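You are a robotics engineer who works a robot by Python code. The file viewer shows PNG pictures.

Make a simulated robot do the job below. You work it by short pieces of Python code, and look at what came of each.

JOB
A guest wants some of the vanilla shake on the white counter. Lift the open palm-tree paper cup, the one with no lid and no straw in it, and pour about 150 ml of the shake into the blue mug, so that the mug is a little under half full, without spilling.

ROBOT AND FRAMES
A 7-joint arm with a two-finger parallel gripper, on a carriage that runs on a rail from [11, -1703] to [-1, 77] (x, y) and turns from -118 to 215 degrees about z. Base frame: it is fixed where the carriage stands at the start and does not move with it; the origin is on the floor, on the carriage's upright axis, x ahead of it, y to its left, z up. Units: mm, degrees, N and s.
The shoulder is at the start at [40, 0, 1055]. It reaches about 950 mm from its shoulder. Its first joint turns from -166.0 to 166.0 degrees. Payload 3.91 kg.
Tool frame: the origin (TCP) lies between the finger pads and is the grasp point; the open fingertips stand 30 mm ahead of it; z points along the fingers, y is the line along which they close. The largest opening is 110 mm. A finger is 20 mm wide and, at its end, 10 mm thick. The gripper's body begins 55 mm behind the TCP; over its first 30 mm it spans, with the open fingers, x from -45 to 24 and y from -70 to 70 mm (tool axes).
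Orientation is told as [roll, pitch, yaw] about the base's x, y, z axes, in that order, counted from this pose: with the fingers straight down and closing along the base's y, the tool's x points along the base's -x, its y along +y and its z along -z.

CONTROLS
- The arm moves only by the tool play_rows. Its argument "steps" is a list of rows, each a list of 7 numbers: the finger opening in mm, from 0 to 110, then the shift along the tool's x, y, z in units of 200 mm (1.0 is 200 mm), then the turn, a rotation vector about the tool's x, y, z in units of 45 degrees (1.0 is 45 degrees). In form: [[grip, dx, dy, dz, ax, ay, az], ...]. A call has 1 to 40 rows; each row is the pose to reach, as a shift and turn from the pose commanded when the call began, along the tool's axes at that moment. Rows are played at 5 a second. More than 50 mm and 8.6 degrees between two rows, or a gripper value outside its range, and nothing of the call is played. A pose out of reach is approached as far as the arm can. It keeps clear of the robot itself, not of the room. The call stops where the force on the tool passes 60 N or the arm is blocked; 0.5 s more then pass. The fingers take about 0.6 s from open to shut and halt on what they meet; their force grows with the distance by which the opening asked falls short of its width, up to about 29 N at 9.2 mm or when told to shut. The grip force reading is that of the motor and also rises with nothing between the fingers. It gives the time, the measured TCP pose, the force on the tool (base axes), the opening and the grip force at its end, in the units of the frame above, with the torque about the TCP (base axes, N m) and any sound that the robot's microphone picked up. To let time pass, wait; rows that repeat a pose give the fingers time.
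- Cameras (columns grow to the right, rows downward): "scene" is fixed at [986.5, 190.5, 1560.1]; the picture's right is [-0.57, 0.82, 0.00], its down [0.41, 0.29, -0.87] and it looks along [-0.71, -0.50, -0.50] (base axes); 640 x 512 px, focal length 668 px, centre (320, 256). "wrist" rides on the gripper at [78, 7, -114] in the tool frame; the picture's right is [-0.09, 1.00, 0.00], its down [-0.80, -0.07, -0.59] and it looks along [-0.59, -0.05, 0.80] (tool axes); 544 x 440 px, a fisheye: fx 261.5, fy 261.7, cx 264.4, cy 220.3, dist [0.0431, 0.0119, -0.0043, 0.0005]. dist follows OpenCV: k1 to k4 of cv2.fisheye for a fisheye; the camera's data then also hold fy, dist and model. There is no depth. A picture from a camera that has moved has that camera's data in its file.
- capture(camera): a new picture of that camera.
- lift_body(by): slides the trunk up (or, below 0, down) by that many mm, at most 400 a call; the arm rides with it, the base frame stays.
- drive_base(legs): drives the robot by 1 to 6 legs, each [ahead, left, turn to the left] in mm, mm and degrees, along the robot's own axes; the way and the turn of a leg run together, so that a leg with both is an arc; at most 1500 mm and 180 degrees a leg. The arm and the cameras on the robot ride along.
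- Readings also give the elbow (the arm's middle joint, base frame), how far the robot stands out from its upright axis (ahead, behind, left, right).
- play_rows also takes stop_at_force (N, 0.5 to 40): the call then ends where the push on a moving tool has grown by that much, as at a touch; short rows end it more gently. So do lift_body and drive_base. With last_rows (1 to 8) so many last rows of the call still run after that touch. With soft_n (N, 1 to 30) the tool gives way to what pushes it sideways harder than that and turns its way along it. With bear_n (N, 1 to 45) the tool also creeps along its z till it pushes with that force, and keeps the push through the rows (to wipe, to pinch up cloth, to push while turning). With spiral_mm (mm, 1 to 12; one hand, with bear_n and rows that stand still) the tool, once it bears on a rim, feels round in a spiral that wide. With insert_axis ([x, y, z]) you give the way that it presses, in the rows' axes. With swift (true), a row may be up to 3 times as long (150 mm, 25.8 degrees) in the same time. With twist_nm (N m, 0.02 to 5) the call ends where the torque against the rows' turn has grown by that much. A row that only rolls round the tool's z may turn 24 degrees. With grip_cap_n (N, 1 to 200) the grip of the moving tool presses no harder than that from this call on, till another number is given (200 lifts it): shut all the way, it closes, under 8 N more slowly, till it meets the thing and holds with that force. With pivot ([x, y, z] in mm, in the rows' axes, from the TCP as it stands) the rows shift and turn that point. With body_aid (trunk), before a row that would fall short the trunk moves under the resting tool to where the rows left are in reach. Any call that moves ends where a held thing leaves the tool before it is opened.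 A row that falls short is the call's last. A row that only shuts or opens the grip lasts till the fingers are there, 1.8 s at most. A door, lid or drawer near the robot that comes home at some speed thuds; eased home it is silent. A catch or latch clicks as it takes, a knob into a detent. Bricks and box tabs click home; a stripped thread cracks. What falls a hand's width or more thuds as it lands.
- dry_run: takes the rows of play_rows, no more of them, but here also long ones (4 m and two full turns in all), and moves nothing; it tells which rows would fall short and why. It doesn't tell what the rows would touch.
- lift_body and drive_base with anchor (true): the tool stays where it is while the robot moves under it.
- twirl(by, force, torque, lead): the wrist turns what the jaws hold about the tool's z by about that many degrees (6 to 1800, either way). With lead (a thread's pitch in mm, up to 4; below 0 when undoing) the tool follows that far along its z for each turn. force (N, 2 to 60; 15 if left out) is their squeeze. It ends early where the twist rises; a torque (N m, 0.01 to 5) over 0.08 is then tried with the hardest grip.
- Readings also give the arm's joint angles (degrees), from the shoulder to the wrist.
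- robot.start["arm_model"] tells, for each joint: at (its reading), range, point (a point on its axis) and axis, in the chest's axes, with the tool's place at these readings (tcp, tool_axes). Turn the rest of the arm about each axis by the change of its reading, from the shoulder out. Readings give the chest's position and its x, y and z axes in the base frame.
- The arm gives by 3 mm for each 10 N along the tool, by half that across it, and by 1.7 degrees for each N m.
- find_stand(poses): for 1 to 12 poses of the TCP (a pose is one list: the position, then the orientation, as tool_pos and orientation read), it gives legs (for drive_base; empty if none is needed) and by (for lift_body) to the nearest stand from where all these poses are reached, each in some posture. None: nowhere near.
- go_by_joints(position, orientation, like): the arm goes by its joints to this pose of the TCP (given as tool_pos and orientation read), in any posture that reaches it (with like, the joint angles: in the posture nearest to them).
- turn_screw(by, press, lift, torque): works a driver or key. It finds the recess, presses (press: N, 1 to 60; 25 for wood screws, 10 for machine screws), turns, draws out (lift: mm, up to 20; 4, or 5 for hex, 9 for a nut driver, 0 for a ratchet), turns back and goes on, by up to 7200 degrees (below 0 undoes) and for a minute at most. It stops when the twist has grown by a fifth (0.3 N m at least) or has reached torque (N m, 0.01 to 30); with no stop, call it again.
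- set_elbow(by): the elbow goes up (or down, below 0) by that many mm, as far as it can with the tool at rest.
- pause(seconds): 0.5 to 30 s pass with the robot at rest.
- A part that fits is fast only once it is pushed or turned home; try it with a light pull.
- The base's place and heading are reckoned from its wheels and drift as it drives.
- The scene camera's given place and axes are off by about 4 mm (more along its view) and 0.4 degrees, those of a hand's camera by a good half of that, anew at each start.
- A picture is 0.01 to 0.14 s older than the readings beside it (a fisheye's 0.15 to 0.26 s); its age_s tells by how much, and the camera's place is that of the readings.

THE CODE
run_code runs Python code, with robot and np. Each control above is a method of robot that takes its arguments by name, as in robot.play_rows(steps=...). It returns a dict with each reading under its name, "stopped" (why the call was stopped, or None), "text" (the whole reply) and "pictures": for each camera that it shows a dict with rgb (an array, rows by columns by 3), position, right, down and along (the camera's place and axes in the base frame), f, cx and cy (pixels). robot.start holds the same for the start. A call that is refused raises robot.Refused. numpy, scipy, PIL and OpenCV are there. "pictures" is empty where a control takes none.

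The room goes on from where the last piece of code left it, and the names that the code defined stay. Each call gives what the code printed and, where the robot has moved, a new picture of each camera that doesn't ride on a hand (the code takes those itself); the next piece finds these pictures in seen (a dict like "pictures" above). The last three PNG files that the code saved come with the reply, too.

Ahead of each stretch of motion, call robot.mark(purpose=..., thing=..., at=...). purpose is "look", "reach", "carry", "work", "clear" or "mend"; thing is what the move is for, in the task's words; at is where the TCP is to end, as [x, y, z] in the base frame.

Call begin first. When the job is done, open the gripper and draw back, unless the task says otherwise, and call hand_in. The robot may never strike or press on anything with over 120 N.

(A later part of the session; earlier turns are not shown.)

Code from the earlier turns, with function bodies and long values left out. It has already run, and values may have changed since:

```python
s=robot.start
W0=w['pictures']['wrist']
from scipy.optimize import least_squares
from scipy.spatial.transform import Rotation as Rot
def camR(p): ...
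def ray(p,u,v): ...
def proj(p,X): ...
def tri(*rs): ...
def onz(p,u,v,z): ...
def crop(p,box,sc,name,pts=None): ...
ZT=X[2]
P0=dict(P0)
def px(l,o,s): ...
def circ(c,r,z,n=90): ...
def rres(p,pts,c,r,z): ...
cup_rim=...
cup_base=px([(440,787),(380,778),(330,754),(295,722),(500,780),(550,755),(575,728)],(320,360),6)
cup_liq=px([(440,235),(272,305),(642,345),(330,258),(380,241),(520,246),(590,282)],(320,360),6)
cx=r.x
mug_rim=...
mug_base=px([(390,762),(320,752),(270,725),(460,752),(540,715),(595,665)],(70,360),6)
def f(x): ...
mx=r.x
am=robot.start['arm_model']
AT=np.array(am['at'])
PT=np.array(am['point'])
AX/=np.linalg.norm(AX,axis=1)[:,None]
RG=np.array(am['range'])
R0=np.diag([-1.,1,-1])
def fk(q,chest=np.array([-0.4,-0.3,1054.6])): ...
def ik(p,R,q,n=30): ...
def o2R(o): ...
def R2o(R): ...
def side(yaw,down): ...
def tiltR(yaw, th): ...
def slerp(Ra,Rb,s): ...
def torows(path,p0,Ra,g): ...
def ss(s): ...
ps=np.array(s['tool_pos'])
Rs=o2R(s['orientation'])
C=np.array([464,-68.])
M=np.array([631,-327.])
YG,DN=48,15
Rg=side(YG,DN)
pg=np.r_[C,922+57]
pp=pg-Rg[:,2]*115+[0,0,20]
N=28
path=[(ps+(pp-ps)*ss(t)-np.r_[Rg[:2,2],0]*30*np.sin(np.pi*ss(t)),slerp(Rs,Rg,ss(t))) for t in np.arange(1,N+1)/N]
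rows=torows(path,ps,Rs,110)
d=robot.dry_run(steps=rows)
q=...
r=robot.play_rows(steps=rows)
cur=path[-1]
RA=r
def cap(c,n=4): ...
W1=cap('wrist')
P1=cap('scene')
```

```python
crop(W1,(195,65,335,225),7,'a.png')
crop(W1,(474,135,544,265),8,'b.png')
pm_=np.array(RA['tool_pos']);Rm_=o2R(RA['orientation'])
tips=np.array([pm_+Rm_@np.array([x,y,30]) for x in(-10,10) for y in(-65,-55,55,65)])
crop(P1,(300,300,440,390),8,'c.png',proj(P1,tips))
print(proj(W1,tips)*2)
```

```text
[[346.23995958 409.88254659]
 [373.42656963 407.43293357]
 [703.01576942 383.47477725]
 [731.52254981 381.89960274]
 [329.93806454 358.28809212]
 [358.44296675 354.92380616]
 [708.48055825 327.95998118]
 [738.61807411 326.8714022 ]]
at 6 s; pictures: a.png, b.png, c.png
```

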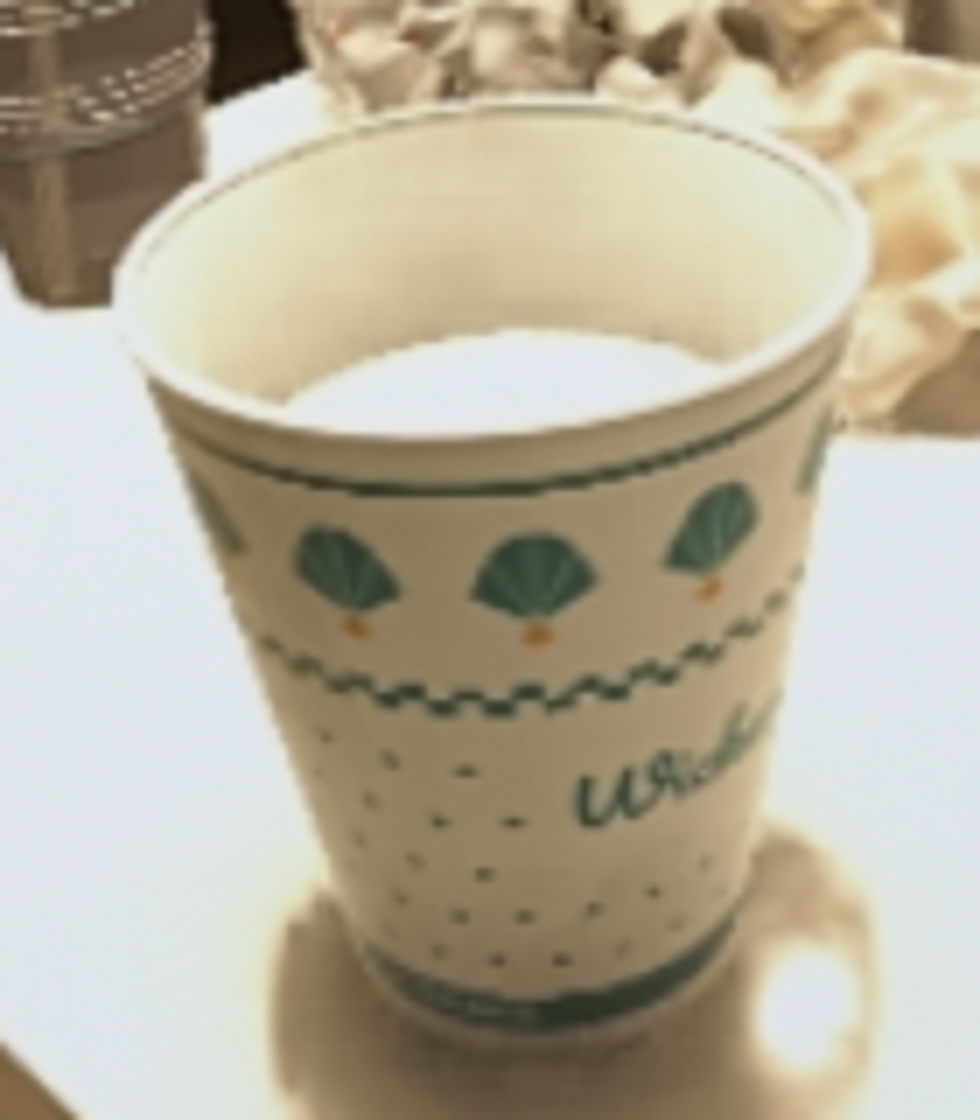

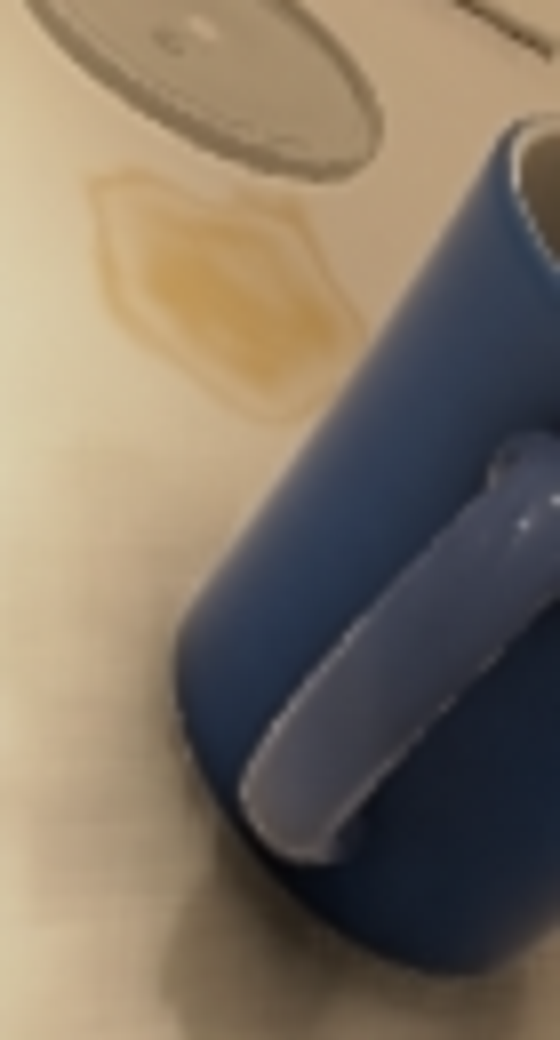

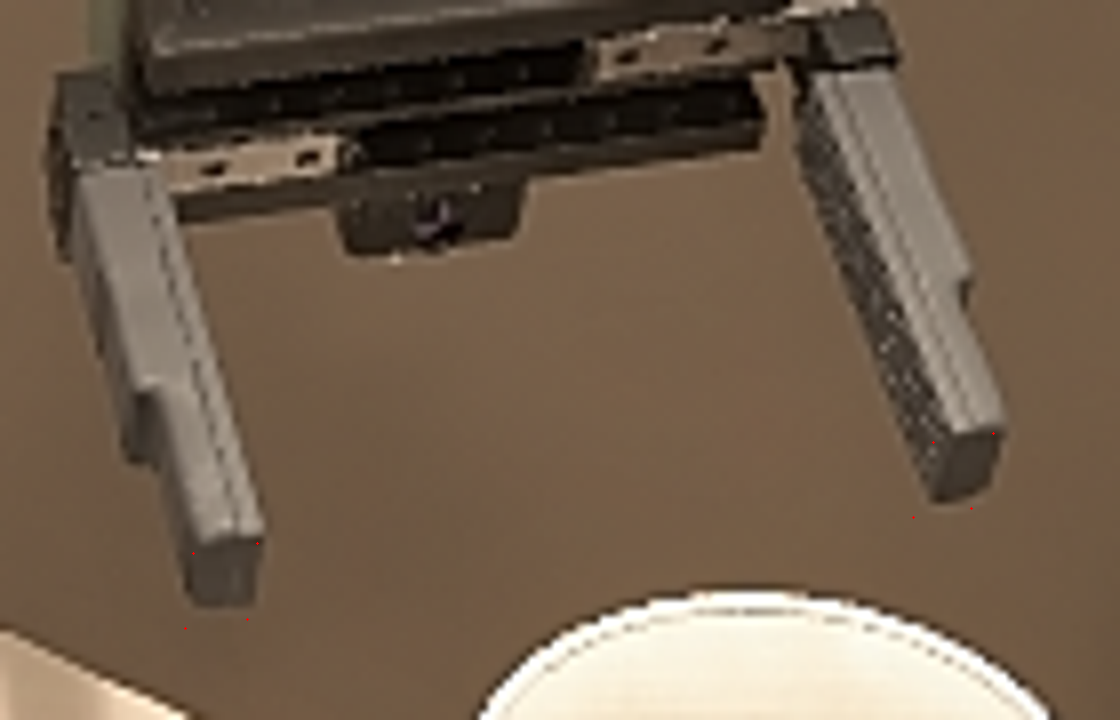

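```python
def adj(p,d):
    R=camR(p);q=dict(p);q['position']=np.array(p['position'])+R.T@d[:3]
    R=Rot.from_rotvec(np.radians(d[3:6])).as_matrix()@R
    q['right'],q['down'],q['along']=R;return q
def cres(p,pts,c,r,z):
    P=proj(p,circ(c,r,z,240));Q=np.roll(P,-1,0);out=[]
    for u in pts:
        i=np.argmin(np.linalg.norm((P+Q)/2-u,axis=1));t=Q[i]-P[i];t/=np.linalg.norm(t);w=u-P[i]
        out.append(t[0]*w[1]-t[1]*w[0])
    return out
tipS=px([(988,492),(932,502),(252,603),(188,607),(1005,425),(948,435),(262,535),(195,545)],(300,300),8)
tipW=px([(372,402),(710,377),(333,356),(358,353),(713,326),(738,324)],(0,0),2);iW=[1,2,4,5,6,7]
w_rim=px([(110,295),(140,235),(205,175),(320,122),(540,90),(700,105),(800,148),(872,240),(850,305),(760,378),(620,427),(440,447),(280,433),(170,388)],(195,65),7)
w_base=px([(545,1047),(470,1040),(410,1015),(620,1035),(690,998),(372,975),(730,950)],(195,65),7)
w_liq=px([(285,405),(350,368),(440,340),(530,329),(620,335),(715,364)],(195,65),7)
w_mrim=px([(503,160),(520,122),(520,225),(550,275)],(474,135),8)
w_mbase=px([(178,700),(205,785),(330,925),(400,965),(450,975)],(474,135),8)
cornS=px([(396,252)],(204,330),20);cornW=px([(141,160)],(210,135),8)
def f(x):
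    S=adj(P0,x[0:6]);Wa=adj(W1,x[6:12]);Wb=adj(W0,x[6:12]);zt=x[12];c=x[13:15];rr,h,rb,hl=x[15:19];m=x[19:21];mr,mh,mb=x[21:24]
    rl=rb-.5+(rr-2.5-rb)*hl/h
    o=list(x[0:3]/[3,3,6])+list(x[3:6]/.3)+list(x[6:9]/2)+list(x[9:12]/.2)
    e=cres(S,cup_rim,c,rr,zt+h)+cres(S,cup_base,c,rb,zt)+cres(S,cup_liq,c,rl,zt+hl)
    e+=cres(Wa,w_rim,c,rr,zt+h)+cres(Wa,w_base,c,rb,zt)+cres(Wa,w_liq,c,rl,zt+hl)
    e+=cres(S,mug_rim,m,mr,zt+mh)+cres(S,mug_base,m,mb,zt+3)+cres(Wa,w_mrim,m,mr,zt+mh)+cres(Wa,w_mbase,m,mb,zt+3)
    e+=list((proj(S,tips)-tipS).ravel())+list((proj(Wa,tips[iW])-tipW).ravel()/2)
    K=np.r_[x[24:26],zt];e+=list((proj(S,K)-cornS).ravel())+list((proj(Wb,K)-cornW).ravel())
    return o+list(np.array(e)/.5)
x0=np.r_[np.zeros(12),924,466,-67,45,112,30,80,631,-327,39.5,93,39,390,-407]
b=least_squares(f,x0,diff_step=None);B=b.x
sd=np.sqrt(np.diag(np.linalg.inv(b.jac.T@b.jac)))
print(B[:12].round(2));print(B[12:].round(1));print(sd[12:].round(1));print(np.round(b.fun,1))
```

```text
[-0.95  0.49  9.14  0.21  0.02  0.1  -0.9  -0.15  0.61  0.53 -0.09 -0.05]
[ 922.3  465.5  -69.    45.1  112.3   31.5   78.7  630.5 -324.9   38.9
   92.7   39.1  393.6 -406.3]
[0.7 0.3 0.3 0.2 0.7 0.4 0.8 0.9 0.7 0.2 0.7 0.6 1.  1.1]
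[-0.3  0.2  1.5  0.7  0.1  0.3 -0.4 -0.1  0.3  2.6 -0.5 -0.2  1.2 -1.8
  0.6 -0.6 -0.8 -1.9 -1.4  0.6  1.   1.7  1.3 -1.   0.8 -1.2 -0.8 -0.2
  0.2  0.6 -0.3  0.2  0.7  0.7 -0.1 -0.3  0.3  0.5  1.5  0.9 -0.9 -0.9
  0.9  1.9  1.6  2.1  0.5 -0.8 -1.   0.7  1.5  1.3  0.8 -1.1 -0.3  0.
  0.3  0.1  0.1 -0.7 -0.1 -0.9 -0.6 -0.5 -0.2 -0.2 -0.4  0.8 -0.1  1.3
 -0.1 -1.  -0.3  0.3 -0.   0.1 -0.3 -1.5  0.3  0.5  0.9  0.2 -0.3 -0.6
  0.  -0.   0.6  0.4 -1.4  0.7  0.3  0.1 -0.9 -0.4  0.9 -1.3  0.7  0.6
  0.8  0.9  2.2  0.8 -1.2 -0.1 -1.4  0.6 -1.2  1.4 -1.3  1.8  1.1 -1.8
  1.5 -0.6 -0.6  1.2 -0.8 -0.4 -0.8  2.1 -0.3 -0.2 -0.7  0.7  0.2]
at 6 s; pictures: none, as the robot has not moved
```

```python
ZT=B[12];C=B[13:15].copy();M=B[19:21].copy()
def play(path,g,**k):
    global cur
    rows=torows(path,cur[0],cur[1],0)
    gs=np.broadcast_to(g,len(rows))
    for a,b_ in zip(rows,gs): a[0]=float(b_)
    r=robot.play_rows(steps=rows,**k);cur=path[-1]
    print(r['text']);print('cmd',cur[0].round(1),R2o(cur[1]).round(1));return r
pg=np.r_[C+[0,0.7],ZT+57]
p1=pg-Rg[:2,2].tolist().__add__([0])*np.array(60.)+[0,0,12]
N=9
path=[((1-u)**2*pp+2*u*(1-u)*p1+u*u*pg,Rg) for u in ss(np.arange(1,N+1)/N)]
robot.mark(purpose='reach',thing='open palm-tree paper cup',at=[float(v) for v in pg])
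r=play(path,[110]*6+[104,98,92])
W2=adj(cap('wrist'),B[6:12])
crop(W2,(0,0,544,440),2,'w2.png',np.vstack([proj(W2,circ(C,45,ZT+112)),proj(W2,circ(M,39,ZT+93))]))
RB=r
```

```text
time: 8.3
tool_pos: [465.1, -68.9, 977.9]
orientation: [0.0, 74.7, -132.0]
contact_force: [0.2, 0.0, -1.2]
moment: [0.01, 0.0, 0.04]
opening: 91.8
grasp_force: 0.0
joint angles: [43.2, 30.2, 7.6, 132.9, 89.3, 70.2, 17.8]
elbow: [205.7, -148.6, 1367.7]
joints allow a turn about the tool's z of: [150.0, -190.0]
trunk travel left (down, up): [-500.0, 90.0]
robot x, y, heading: [2.7, 0.7, -0.1]
stands out: [529.0, 209.0, 288.0, 1914.0]
chest position: [-0.4, -0.3, 1054.5]
chest axes: [[1.0, 0.0, 0.0], [0.0, 1.0, 0.0], [0.0, 0.0, 1.0]]
cmd [465.5 -68.3 979.3] [   0.   75. -132.]
at 8 s; pictures: scene, w2.png
```

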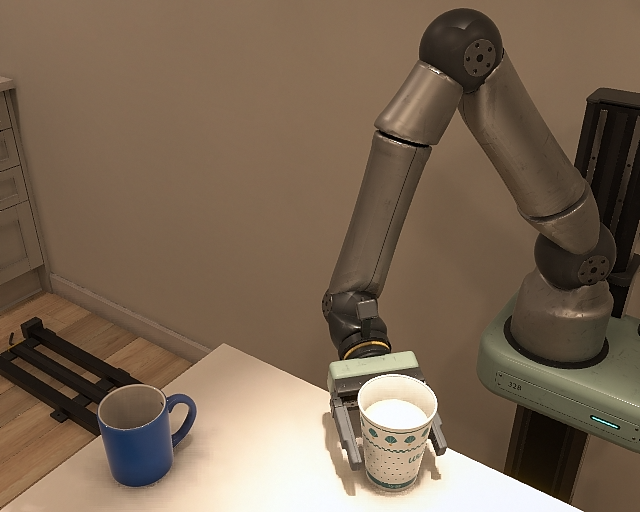

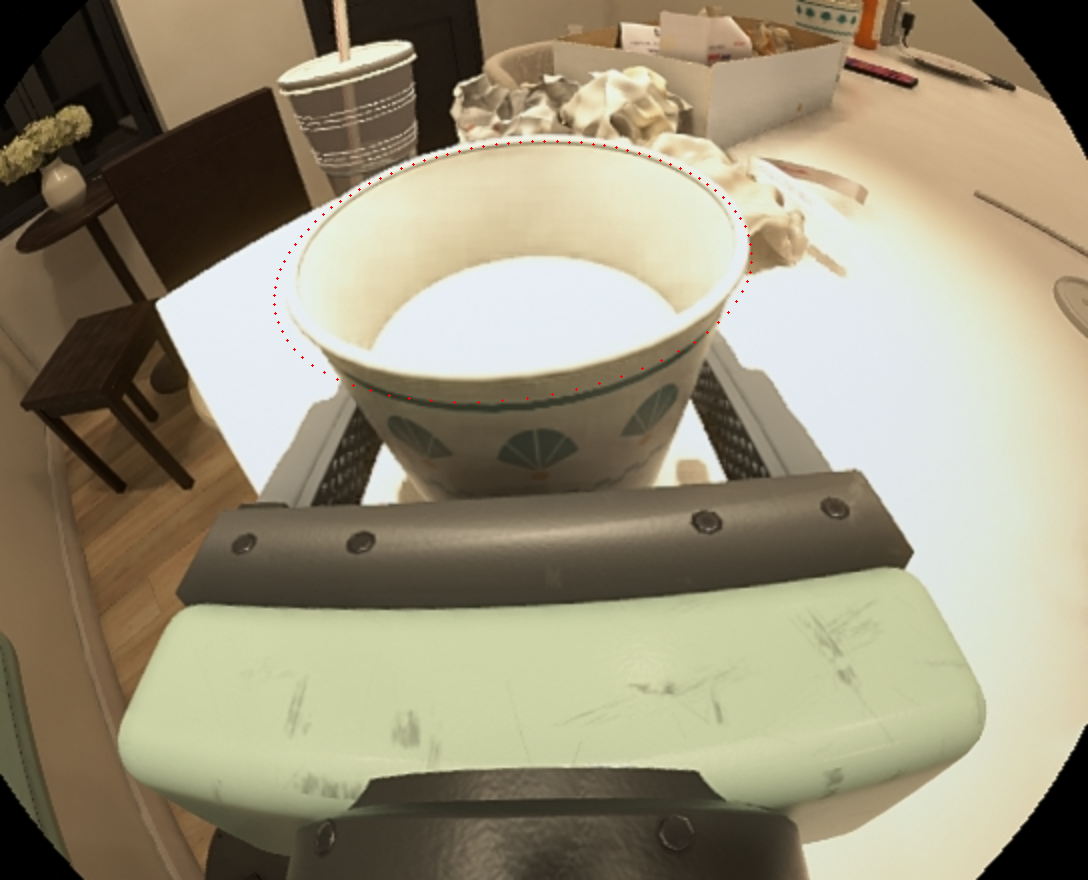

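```python
W2r=cap('wrist')
print(np.abs(W2r['rgb'].astype(int)-W2['rgb']).mean(),W2r['age_s'])
crop(W2r,(130,55,390,215),4,'a.png')
```

```text
8.48577178030303 0.168
at 8 s; pictures: a.png
```

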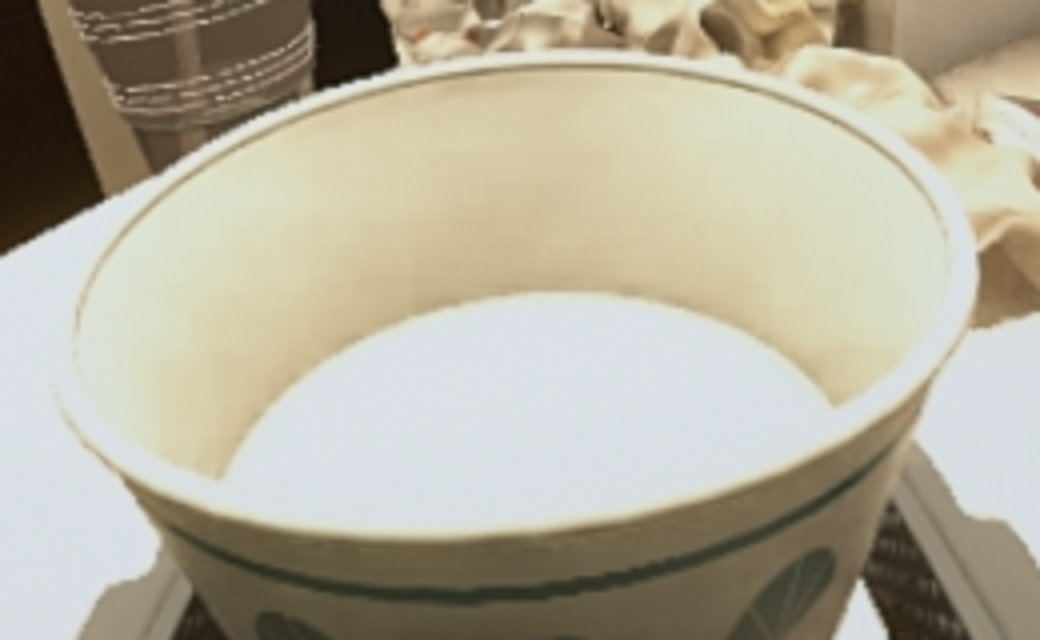

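```python
# rim as a bead: outer silhouettes on the far and side parts, the top silhouette on the near part
def tres(p,pts,c,r,z,rb):
    P=circ(c,r,z,720);out=[]
    for u,v in pts:
        o,d=ray(p,u,v);out.append(np.linalg.norm(np.cross(P-o,d),axis=1).min()-rb)
    return out
w2_mid=px([(66,345),(85,272),(140,203),(240,135),(400,75),(570,56),(740,73),(860,125),(935,195),(962,270),(935,345),(850,415),(700,485),(560,522),(420,535),(280,517),(170,480),(90,420)],(130,55),4)
w2_liq=px([(222,478),(260,415),(340,350),(450,305),(570,292),(690,307),(780,352),(832,406)],(130,55),4)
w_mid=px([(123,295),(145,243),(210,183),(320,130),(540,97),(700,113),(795,155),(861,240),(842,298),(757,368),(620,415),(440,438),(280,421),(172,377)],(195,65),7)
s_mid=px([(450,91),(236,228),(699,272),(304,128),(597,133),(665,194),(256,172),(372,98),(528,101),(495,421),(400,407),(313,361),(588,399),(656,353)],(320,360),6)
def f(x):
    S=adj(P0,x[0:6]);Wa=adj(W1,x[6:12]);Wb=adj(W0,x[6:12]);Wc=adj(W2r,x[6:12]);zt=x[12];c=x[13:15];rr,h,rb,hl=x[15:19];m=x[19:21];mr,mh,mb=x[21:24]
    rl=rb-.5+(rr-1.2-rb)*hl/h
    o=list(x[0:3]/[3,3,6])+list(x[3:6]/.3)+list(x[6:9]/2)+list(x[9:12]/.2)
    e=cres(S,s_mid,c,rr,zt+h)+cres(S,cup_base,c,rb,zt)+cres(S,cup_liq,c,rl,zt+hl)
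    e+=cres(Wa,w_mid,c,rr,zt+h)+cres(Wa,w_base,c,rb,zt)+cres(Wa,w_liq,c,rl,zt+hl)
    e+=cres(Wc,w2_mid,c,rr,zt+h)+cres(Wc,w2_liq,c,rl,zt+hl)
    e+=cres(S,mug_rim,m,mr,zt+mh)+cres(S,mug_base,m,mb,zt+3)+cres(Wa,w_mrim,m,mr,zt+mh)+cres(Wa,w_mbase,m,mb,zt+3)
    e+=list((proj(S,tips)-tipS).ravel()/1.5)+list((proj(Wa,tips[iW])-tipW).ravel()/2)
    K=np.r_[x[24:26],zt];e+=list((proj(S,K)-cornS).ravel())+list((proj(Wb,K)-cornW).ravel())
    return o+list(np.array(e)/.5)
b=least_squares(f,B);B=b.x
print(B[:12].round(2));print(B[12:].round(1));print(np.round(b.fun,1))
```

```text
[-3.81 -0.85 -0.38  0.22 -0.16 -0.05 -1.26  1.62 -1.15  0.07 -0.16 -0.11]
[ 921.2  467.2  -67.7   44.   113.7   31.8   80.3  632.7 -327.5   39.3
   94.    39.3  392.1 -407.9]
[-1.3 -0.3 -0.1  0.7 -0.5 -0.2 -0.6  0.8 -0.6  0.3 -0.8 -0.5  0.7 -1.5
  0.6 -0.4 -0.5 -1.6 -0.9  0.8  1.1  2.3  1.4 -1.1  0.5 -1.1 -1.4 -0.8
 -0.2  0.5 -1.  -0.4  0.2  0.5  0.1 -0.5  0.2  0.3  1.2  0.6  0.7  0.2
  0.8  1.8  1.4  1.8  0.2 -0.2 -0.1  1.5  2.1  2.8  2.   1.1  0.2  0.7
  1.1  0.4  0.2  0.2 -0.2 -1.1 -1.1 -1.  -0.8 -1.  -1.3 -3.  -1.   0.5
  1.3  2.8  2.3  3.   0.2 -1.7 -0.3 -0.4 -2.9 -0.8  2.4  3.7  0.4 -1.7
 -2.1 -0.   0.5  0.4  0.6 -0.1  1.3  0.4 -0.7  0.8 -0.2  1.5 -0.2 -1.1
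 -0.2  0.4  0.1  0.1 -0.2 -1.3  0.2  0.6  1.   0.1 -0.3 -0.5 -0.4 -0.2
  0.4  0.4 -1.3  0.7  0.3  0.  -1.  -1.3 -0.  -1.7 -0.2  1.   0.   1.3
  1.  -0.5 -1.3 -1.  -1.5  0.9 -1.1  1.6 -1.2  2.7  0.8 -2.6  1.1  0.7
 -0.8  2.4 -1.  -1.4 -1.   1.  -0.6  1.3 -0.6 -0.9  2. ]
at 8 s; pictures: none, as the robot has not moved
```

```python
ZT=B[12];C=B[13:15].copy();M=B[19:21].copy()
r=play([cur],0,grip_cap_n=7);RC=r
W3=adj(cap('wrist',8),B[6:12])
crop(W3,(0,0,544,440),2,'w3.png',proj(W3,circ(C,B[15],ZT+B[16])))
```

```text
time: 9.8
tool_pos: [466.0, -70.0, 978.8]
orientation: [0.0, 74.7, -131.9]
contact_force: [-0.5, -0.4, 0.1]
mean force: [-0.53, -0.05, 0.21]
moment: [0.02, -0.02, -0.01]
opening: 75.3
grasp_force: 8.7
joint angles: [43.2, 30.0, 7.6, 133.0, 89.3, 70.2, 17.9]
elbow: [204.7, -148.0, 1364.0]
joints allow a turn about the tool's z of: [150.0, -190.0]
trunk travel left (down, up): [-500.0, 90.0]
robot x, y, heading: [2.7, 0.7, -0.1]
stands out: [522.0, 209.0, 288.0, 1914.0]
chest position: [-0.4, -0.3, 1054.5]
chest axes: [[1.0, 0.0, 0.0], [0.0, 1.0, 0.0], [0.0, 0.0, 1.0]]
cmd [465.5 -68.3 979.3] [   0.   75. -132.]
at 10 s; pictures: scene, w3.png
```

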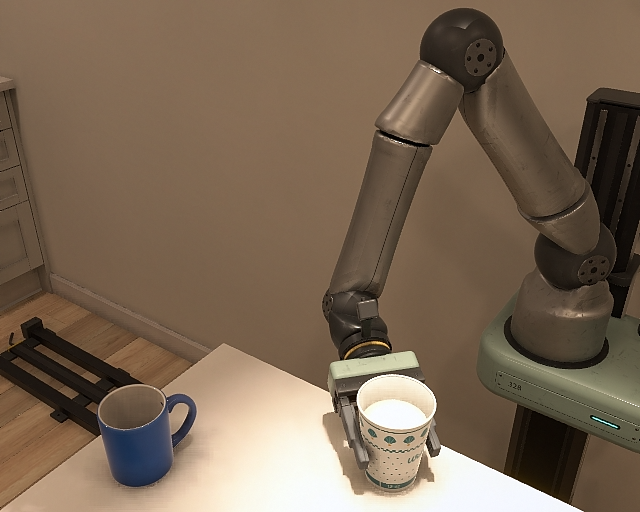

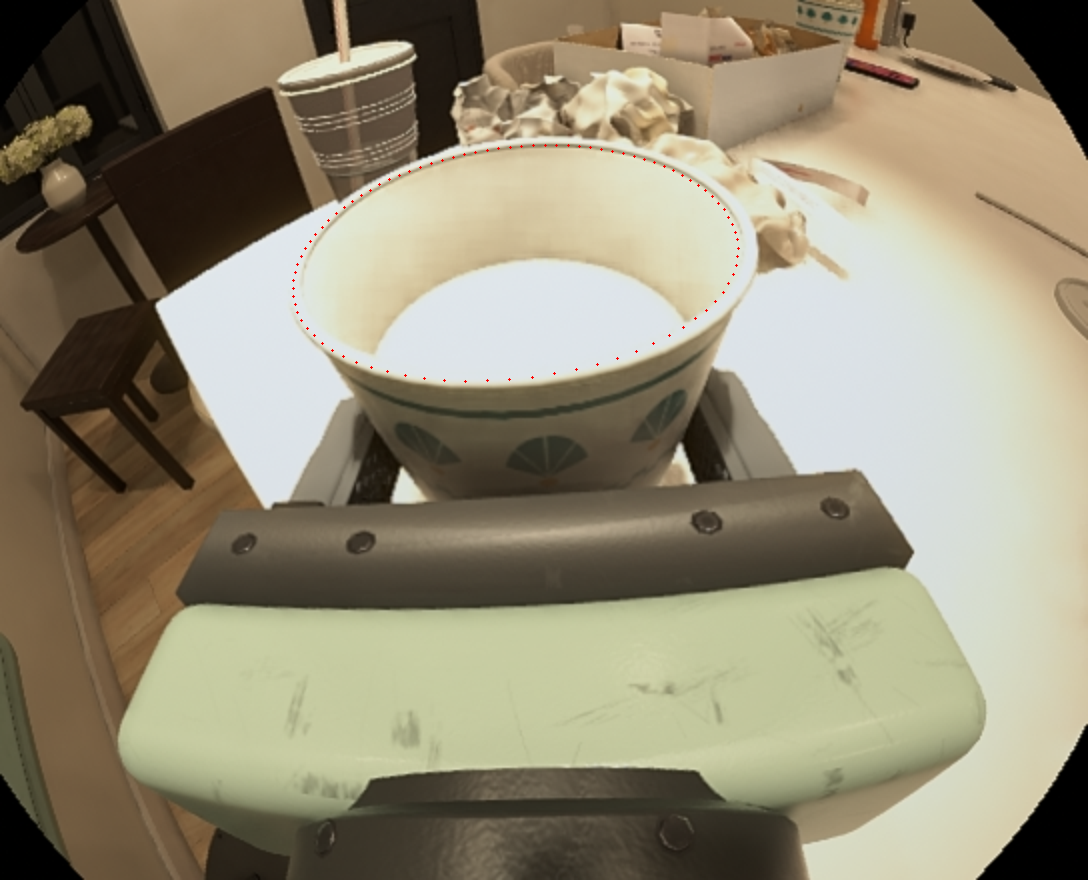

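```python
H=113.7;RB_=31.5;RT=42.8;HB=6.;HL=80.0
def grid(HB=HB,RB_=RB_,RT=RT):
    zz=np.arange(HB+.125,H+1,.25);uu=np.arange(-45,45,.25)+.125
    Z,U=np.meshgrid(zz,uu,indexing='ij');Rr=RB_-.4+(RT-RB_+.4)*Z/H
    return Z,U,2*np.sqrt(np.clip(Rr**2-U**2,0,None))*.0625/1000
def vol(th,G,head=0):
    Z,U,Wt=G;t=np.radians(th);return Wt[(Z-H-1)*np.cos(t)-(U-RT)*np.sin(t)<head].sum()
for hb,rb in[(6,31.5),(1,31.5),(9,30.5)]:
    G=grid(hb,rb);V0=G[2][G[0]<HL].sum();print(hb,rb,round(V0),[(t,round(V0-vol(t,G))) for t in(38,40,42,45,50,55,60,62,64,66,68,70,75)])
G=grid();V0=G[2][G[0]<HL].sum()
# cup frame (base centre) in the tool frame
pC=np.array(RC['tool_pos']);RCm=o2R(RC['orientation'])
cb_t=RCm.T@(np.r_[C+[0.9,-2.2],ZT]-pC);up_t=Rg.T@[0,0,1.];lf_t=np.array([0,-1.,0]);fw_t=np.cross(lf_t,up_t)
lip_t=cb_t+up_t*H+lf_t*44.5;print(cb_t,lip_t)
def boxp(x,y,z): return np.array(np.meshgrid(np.linspace(*x,8),np.linspace(*y,12),np.linspace(*z,14))).reshape(3,-1).T
parts={'cup':np.array([cb_t+up_t*h+(31.5+12*h/H+(2 if h>111 else 0))*(lf_t*np.cos(a)+fw_t*np.sin(a)) for h in np.linspace(0,H,50) for a in np.linspace(0,6.283,60)]),
'fing':np.vstack([boxp((-10,10),(-48,-37),(0,30)),boxp((-10,10),(-55,-37),(-55,2))]),'body':np.vstack([boxp((-45,24),(-70,70),(-85,-55)),boxp((-50,50),(-70,70),(-230,-85)),boxp((40,105),(-25,35),(-140,-95))])}
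hd=np.array([-.84,.54])
def clear(p,R):
    o={}
    for k,P in parts.items():
        X=P@R.T+p;d=X[:,:2]-M
        a=np.hypot(np.clip(np.linalg.norm(d,axis=1)-39.5,0,None),np.clip(X[:,2]-ZT-94,0,None))
        al=np.clip(d@hd,0,72);hh=np.hypot(np.clip(np.linalg.norm(d-al[:,None]*hd,axis=1)-8,0,None),np.clip(X[:,2]-ZT-90,0,None))
        o[k]=round(min(a.min(),hh.min(),(X[:,2]-ZT).min()),1)
    return o
YP=15;L=np.array([-np.sin(np.radians(YP)),np.cos(np.radians(YP))])
def pourpose(th,back,hz):
    R=tiltR(YP,th)@side(YP,DN);return np.r_[M-L*back,ZT+94+hz]-R@lip_t,R
for back in(10,15,20):
    print(back,[(t,next(h for h in range(5,140) if min(clear(*pourpose(t,back,h)).values())>=7)) for t in(0,10,20,30,35,40,45,50,55,60,65,70,75)])
```

```text
6 31.5 295 [(38, -12), (40, -1), (42, 11), (45, 29), (50, 63), (55, 103), (60, 148), (62, 165), (64, 182), (66, 198), (68, 213), (70, 228), (75, 259)]
1 31.5 310 [(38, -12), (40, -1), (42, 11), (45, 29), (50, 63), (55, 103), (60, 149), (62, 168), (64, 186), (66, 204), (68, 220), (70, 236), (75, 271)]
9 30.5 276 [(38, -13), (40, -2), (42, 10), (45, 28), (50, 61), (55, 100), (60, 142), (62, 158), (64, 174), (66, 189), (68, 203), (70, 216), (75, 245)]
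[-55.16827135   1.51952359  16.63128203] [ 54.6574951  -42.98047641 -12.7964434 ]
10 [(0, 121), (10, 116), (20, 78), (30, 71), (35, 69), (40, 65), (45, 57), (50, 50), (55, 44), (60, 39), (65, 33), (70, 14), (75, 11)]
15 [(0, 121), (10, 107), (20, 77), (30, 71), (35, 68), (40, 59), (45, 52), (50, 46), (55, 40), (60, 18), (65, 15), (70, 13), (75, 10)]
20 [(0, 121), (10, 90), (20, 75), (30, 70), (35, 61), (40, 53), (45, 47), (50, 21), (55, 18), (60, 16), (65, 13), (70, 11), (75, 10)]
at 10 s; pictures: none, as the robot has not moved
```

```python
def mj(s): s=np.clip(s,0,1);return s**3*(10-15*s+6*s*s)
def bez(P,u): 
    P=[np.array(p,float) for p in P]
    while len(P)>1: P=[a+(b_-a)*u for a,b_ in zip(P,P[1:])]
    return P[0]
pe,Re=pourpose(0,22,140)
ctrl=[pg,pg+[0,0,110],pg+[15,-25,135],pe+(pg-pe)*[.3,.3,0]+[0,0,8],pe]
N=24
path=[(bez(ctrl,u),side(YG+(YP-YG)*ss((u-.1)/.9),DN)) for u in ss(np.arange(1,N+1)/N)]
for p,R in path[::2]:print(p.round(),clear(p,R))
d=robot.dry_run(steps=torows(path,*cur,0));print(d['text'])
assert 'every row' in d['text']
robot.mark(purpose='carry',thing='open palm-tree paper cup to the blue mug',at=[float(v) for v in pe])
r=play(path,0);RD=r
W4r=cap('wrist',8);W4=adj(W4r,B[6:12])
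def cuprim(r,rad=44,h=H):
    p=np.array(r['tool_pos']);R=o2R(r['orientation']);a=np.linspace(0,6.283,90)[:,None]
    return (cb_t+up_t*h+rad*(lf_t*np.cos(a)+fw_t*np.sin(a)))@R.T+p
crop(W4,(0,0,544,440),2,'w4.png',np.vstack([proj(W4,cuprim(r)),proj(W4,circ(M,39.3,ZT+94))]))
```

```text
[465. -68. 982.] {'cup': np.float64(2.8), 'fing': np.float64(42.9), 'body': np.float64(31.1)}
[466. -69. 997.] {'cup': np.float64(18.5), 'fing': np.float64(58.7), 'body': np.float64(46.9)}
[ 467.  -71. 1023.] {'cup': np.float64(43.8), 'fing': np.float64(83.9), 'body': np.float64(72.1)}
[ 472.  -79. 1050.] {'cup': np.float64(71.3), 'fing': np.float64(111.4), 'body': np.float64(99.6)}
[ 483.  -98. 1074.] {'cup': np.float64(95.2), 'fing': np.float64(135.4), 'body': np.float64(123.6)}
[ 502. -132. 1091.] {'cup': np.float64(112.3), 'fing': np.float64(152.5), 'body': np.float64(105.5)}
[ 529. -180. 1101.] {'cup': np.float64(82.8), 'fing': np.float64(162.3), 'body': np.float64(83.1)}
[ 561. -237. 1105.] {'cup': np.float64(37.8), 'fing': np.float64(115.6), 'body': np.float64(78.9)}
[ 593. -294. 1104.] {'cup': np.float64(31.6), 'fing': np.float64(83.4), 'body': np.float64(74.9)}
[ 620. -341. 1102.] {'cup': np.float64(29.7), 'fing': np.float64(69.8), 'body': np.float64(67.5)}
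[ 638. -373. 1100.] {'cup': np.float64(27.7), 'fing': np.float64(67.8), 'body': np.float64(64.7)}
[ 647. -389. 1099.] {'cup': np.float64(26.5), 'fing': np.float64(66.6), 'body': np.float64(61.5)}
every row is in reach
time: 15.0
tool_pos: [648.3, -391.1, 1097.7]
orientation: [0.7, 74.9, -164.3]
contact_force: [-0.2, -0.1, -1.9]
moment: [0.01, 0.01, 0.02]
opening: 75.3
grasp_force: 9.2
joint angles: [46.6, 42.1, -0.2, 80.1, 91.7, 58.3, 61.0]
elbow: [234.1, -205.3, 1310.1]
joints allow a turn about the tool's z of: [110.0, -230.0]
trunk travel left (down, up): [-500.0, 90.0]
robot x, y, heading: [2.7, 0.7, -0.1]
stands out: [691.0, 209.0, 288.0, 1914.0]
chest position: [-0.2, -0.5, 1054.5]
chest axes: [[1.0, 0.0, -0.0002], [0.0, 1.0, 0.0002], [0.0002, -0.0002, 1.0]]
cmd [ 647.8 -390.7 1099.1] [  -0.   75. -165.]
at 15 s; pictures: scene, w4.png
```

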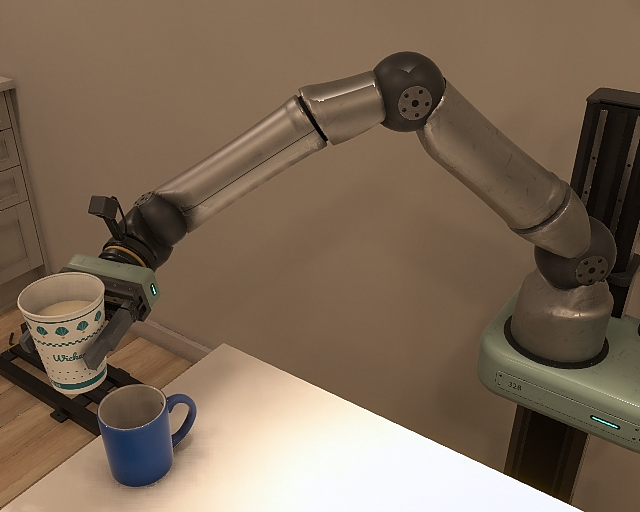

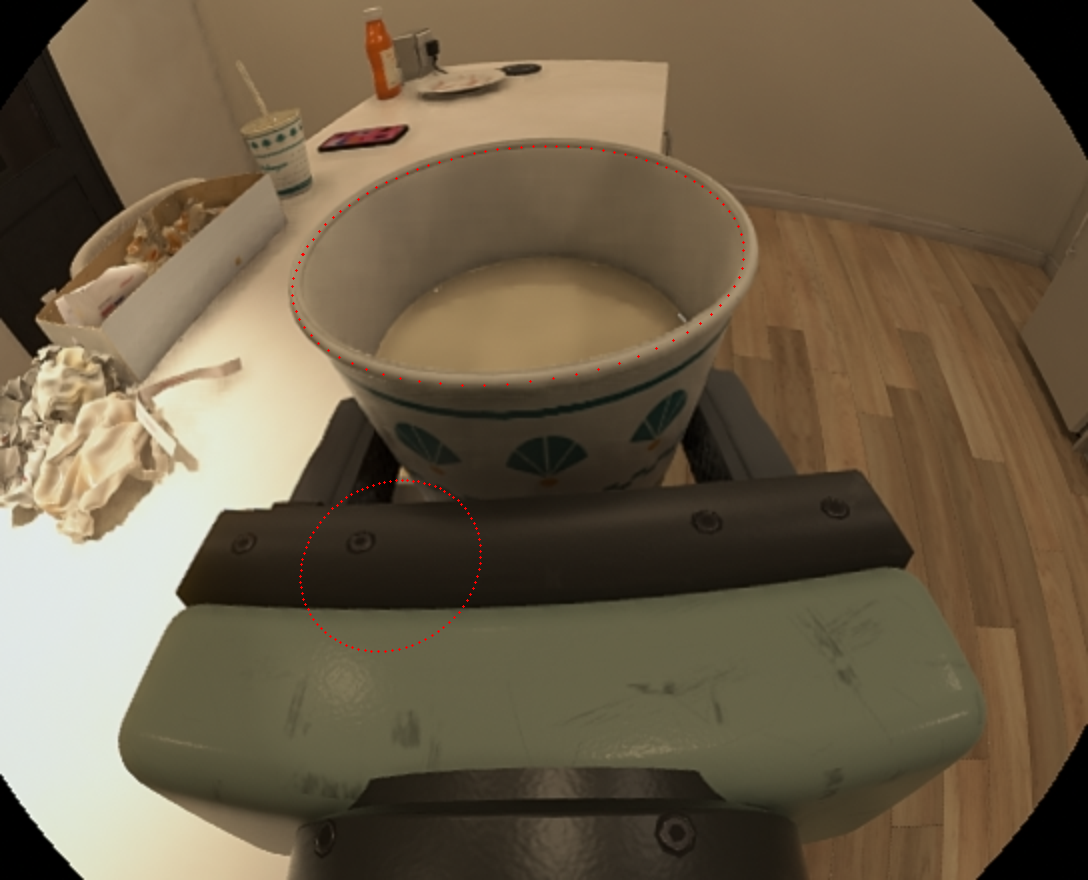

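```python
robot.mark(purpose='work',thing='pour about 150 ml of the shake into the blue mug',at=[float(v) for v in pourpose(60,19,28)[0]])
r=robot.pause(seconds=2);print(r['text']);F0=r['mean force']
S4=adj(cap('scene'),B[:6])
crop(S4,(0,250,220,500),4,'a.png',np.vstack([proj(S4,cuprim(r)),proj(S4,cuprim(r,31.5,0)),proj(S4,circ(M,39.3,ZT+94))]))
from scipy.interpolate import PchipInterpolator as PC
hzf=PC([0,10,20,30,40,45,50,55,60,70],[140,120,96,74,57,49,42,34,28,22]);bkf=PC([0,20,40,60,70],[22,21,18,19,19])
def pp_(t): return pourpose(t,float(bkf(t)),float(hzf(t)))
for t in range(0,70,5):print(t,pp_(t)[0].round(),clear(*pp_(t)))
print(robot.dry_run(steps=torows([pp_(t) for t in range(2,68,2)],*cur,0))['text'])
```

```text
time: 17.0
tool_pos: [648.2, -390.8, 1097.6]
orientation: [0.7, 74.9, -164.3]
contact_force: [-0.4, -0.5, -2.6]
mean force: [0.03, -0.03, -2.71]
moment: [0.02, -0.01, 0.01]
opening: 75.3
grasp_force: 8.8
joint angles: [46.6, 42.1, -0.2, 80.1, 91.7, 58.3, 61.0]
elbow: [234.1, -205.3, 1310.1]
trunk travel left (down, up): [-500.0, 90.0]
robot x, y, heading: [2.7, 0.7, -0.1]
stands out: [691.0, 209.0, 288.0, 1914.0]
chest position: [-0.3, -0.4, 1054.5]
chest axes: [[1.0, 0.0, -0.0001], [0.0, 1.0, 0.0001], [0.0001, -0.0001, 1.0]]
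0 [ 648. -391. 1099.] {'cup': np.float64(26.3), 'fing': np.float64(66.5), 'body': np.float64(61.1)}
5 [ 649. -395. 1094.] {'cup': np.float64(19.1), 'fing': np.float64(56.8), 'body': np.float64(50.9)}
10 [ 650. -399. 1087.] {'cup': np.float64(18.0), 'fing': np.float64(46.7), 'body': np.float64(41.8)}
15 [ 651. -403. 1080.] {'cup': np.float64(22.9), 'fing': np.float64(36.0), 'body': np.float64(34.8)}
20 [ 652. -406. 1073.] {'cup': np.float64(26.5), 'fing': np.float64(26.6), 'body': np.float64(32.0)}
25 [ 652. -408. 1067.] {'cup': np.float64(28.1), 'fing': np.float64(19.4), 'body': np.float64(29.5)}
30 [ 653. -410. 1062.] {'cup': np.float64(28.2), 'fing': np.float64(10.9), 'body': np.float64(26.7)}
35 [ 653. -411. 1059.] {'cup': np.float64(27.8), 'fing': np.float64(8.2), 'body': np.float64(24.1)}
40 [ 653. -412. 1057.] {'cup': np.float64(27.1), 'fing': np.float64(8.2), 'body': np.float64(21.4)}
45 [ 654. -413. 1055.] {'cup': np.float64(25.7), 'fing': np.float64(7.6), 'body': np.float64(18.1)}
50 [ 654. -414. 1054.] {'cup': np.float64(24.1), 'fing': np.float64(7.1), 'body': np.float64(14.9)}
55 [ 654. -414. 1052.] {'cup': np.float64(20.7), 'fing': np.float64(9.2), 'body': np.float64(12.7)}
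60 [ 654. -414. 1052.] {'cup': np.float64(18.3), 'fing': np.float64(12.2), 'body': np.float64(13.8)}
65 [ 654. -413. 1055.] {'cup': np.float64(17.2), 'fing': np.float64(14.8), 'body': np.float64(15.0)}
every row is in reach
at 17 s; pictures: scene, a.png
```

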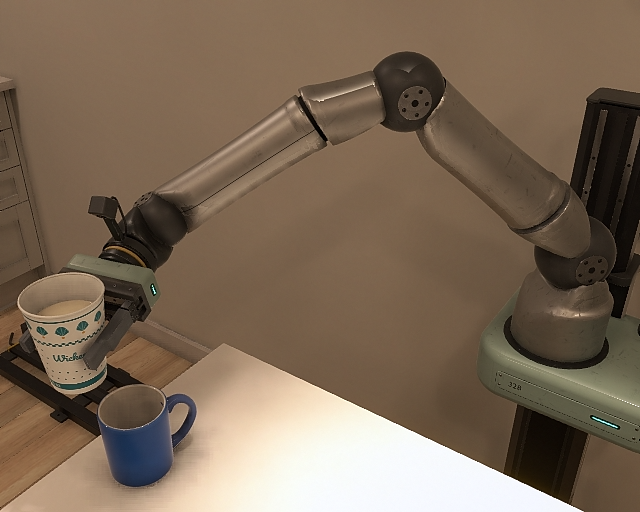

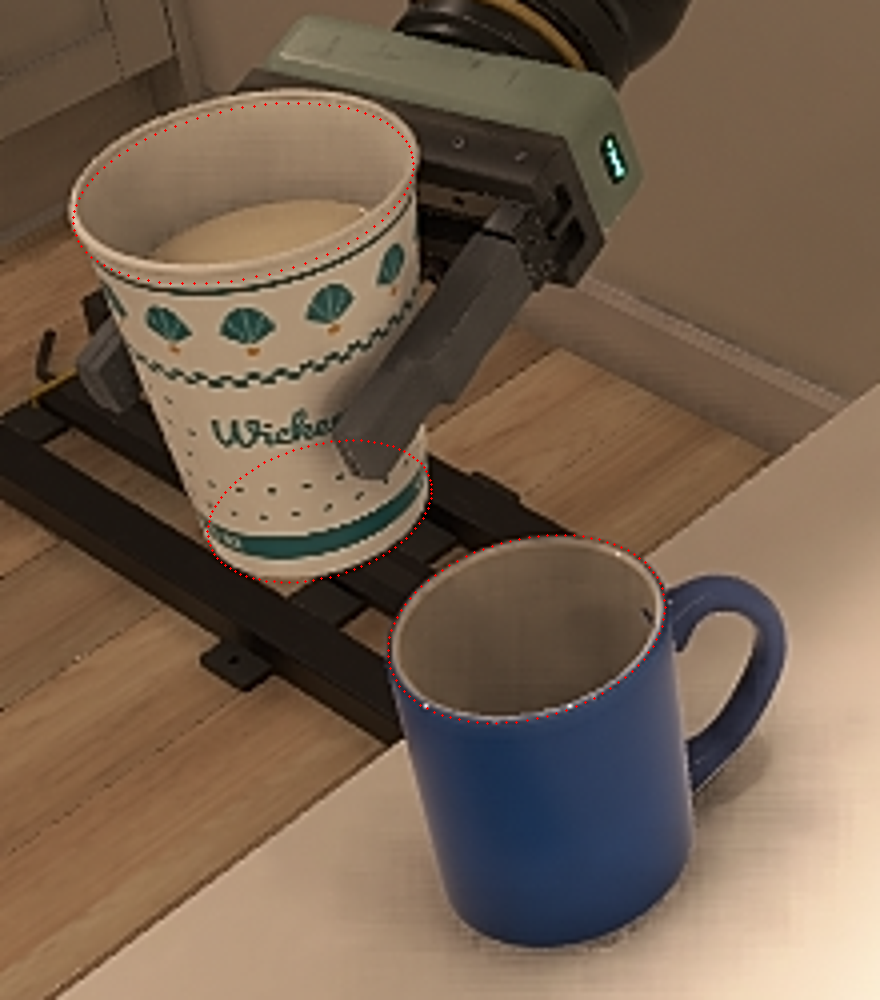

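```python
hzf=PC([0,10,20,30,40,45,50,55,60,70],[140,121,98,77,59,51,44,36,30,24])
N=14
path=[pp_(35*u) for u in ss(np.arange(1,N+1)/N)]
r=play(path,0);RE=r
def show(r,n=3):
    Wr=cap('wrist',n);Sr=cap('scene',n);W=adj(Wr,B[6:12]);S=adj(Sr,B[:6])
    lip=np.array(r['tool_pos'])+o2R(r['orientation'])@lip_t
    ln=np.array([np.r_[lip[:2],z] for z in np.linspace(ZT+94,lip[2],8)])
    print('lip rel mug',(lip-np.r_[M,ZT+94]).round(1),'tilt',np.degrees(np.arccos((o2R(r['orientation'])@up_t)[2])).round(1))
    crop(W,(0,0,544,440),2,'w.png',np.vstack([proj(W,cuprim(r)[::2]),proj(W,circ(M,39.3,ZT+94,45)),proj(W,ln)]))
    crop(S,(0,280,220,500),4,'s.png',np.vstack([proj(S,cuprim(r)[::2]),proj(S,ln)]))
    return Wr,Sr
W5,S5=show(r)
```

```text
time: 20.3
tool_pos: [653.3, -410.7, 1060.9]
orientation: [69.9, 52.4, -100.0]
contact_force: [-0.2, -0.2, -2.6]
moment: [0.0, 0.0, 0.0]
opening: 75.3
grasp_force: 9.0
joint angles: [46.8, 44.6, 0.8, 83.8, 104.5, 53.0, 14.7]
elbow: [242.1, -215.0, 1296.8]
joints allow a turn about the tool's z of: [160.0, -190.0]
trunk travel left (down, up): [-500.0, 90.0]
robot x, y, heading: [2.7, 0.7, -0.1]
stands out: [694.0, 209.0, 288.0, 1914.0]
chest position: [-0.4, -0.3, 1054.5]
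chest axes: [[1.0, 0.0, 0.0], [0.0, 1.0, 0.0001], [0.0, -0.0001, 1.0]]
cmd [ 653.2 -410.8 1061.6] [  69.7   52.3 -100. ]
lip rel mug [  5.  -17.6  67.1] tilt 35.0
at 20 s; pictures: scene, w.png, s.png
```

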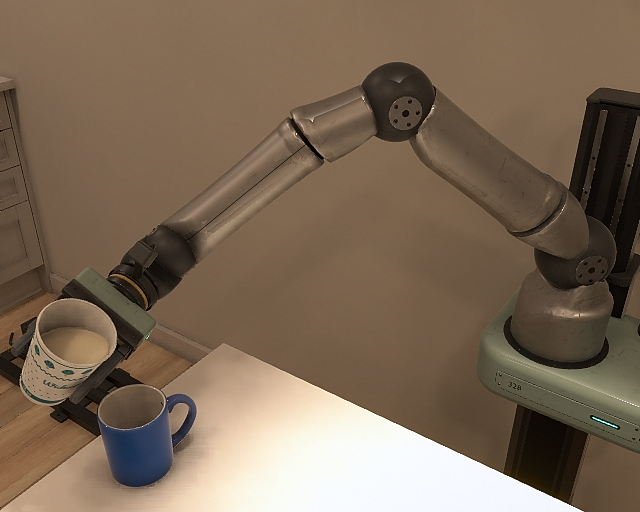

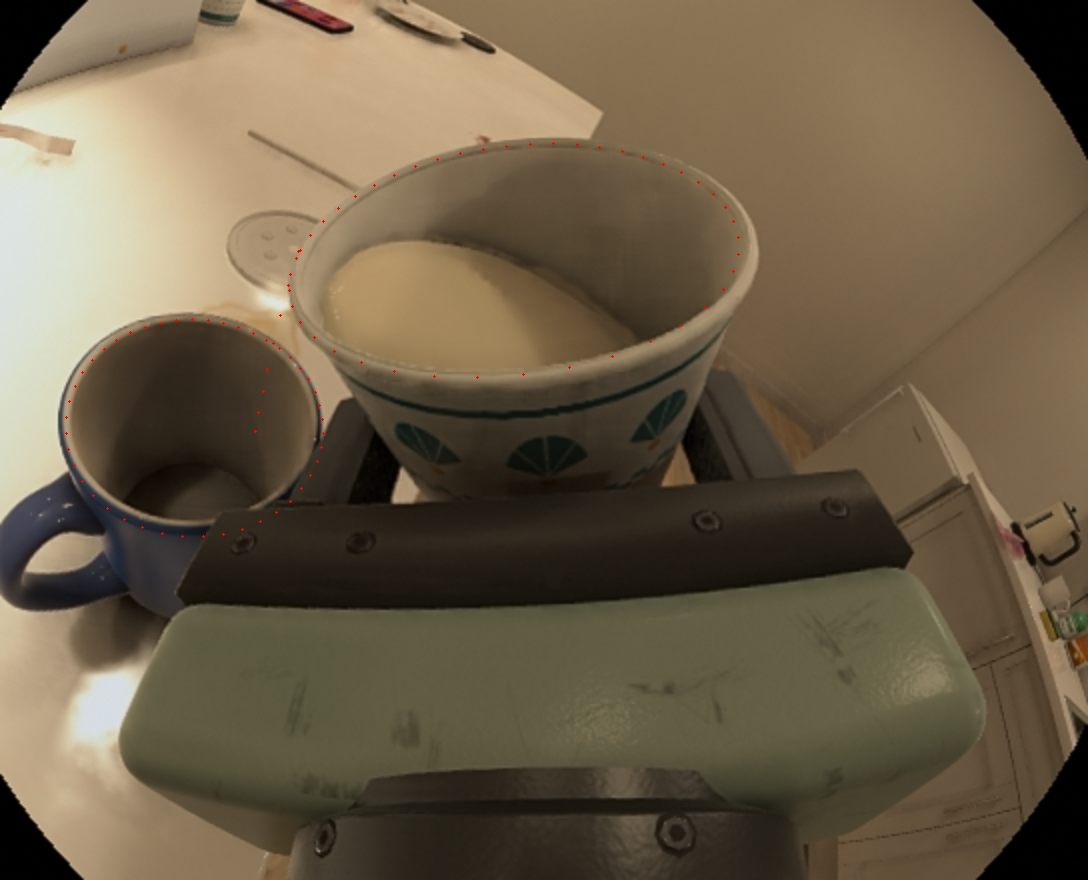

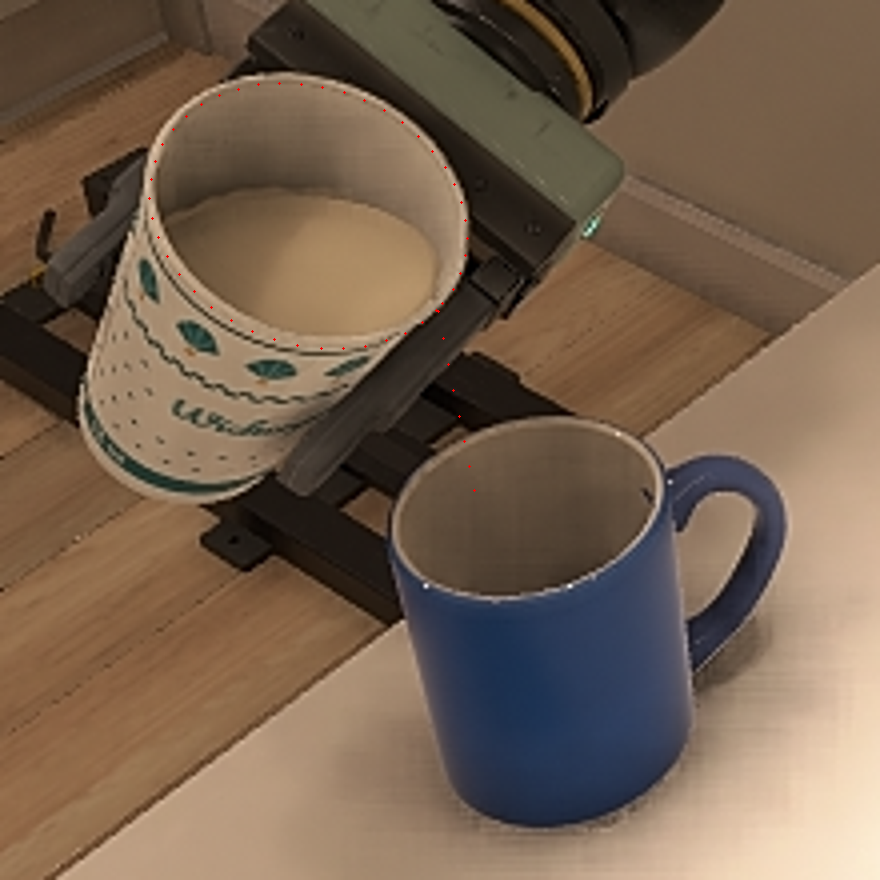

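```python
W5=cap('wrist',10)
def bright(p,g=0.55): return (255*(p['rgb']/255.)**g).astype(np.uint8)
crop(bright(W5),(20,145,180,285),7,'a.png')
```

```text
at 21 s; pictures: a.png
```

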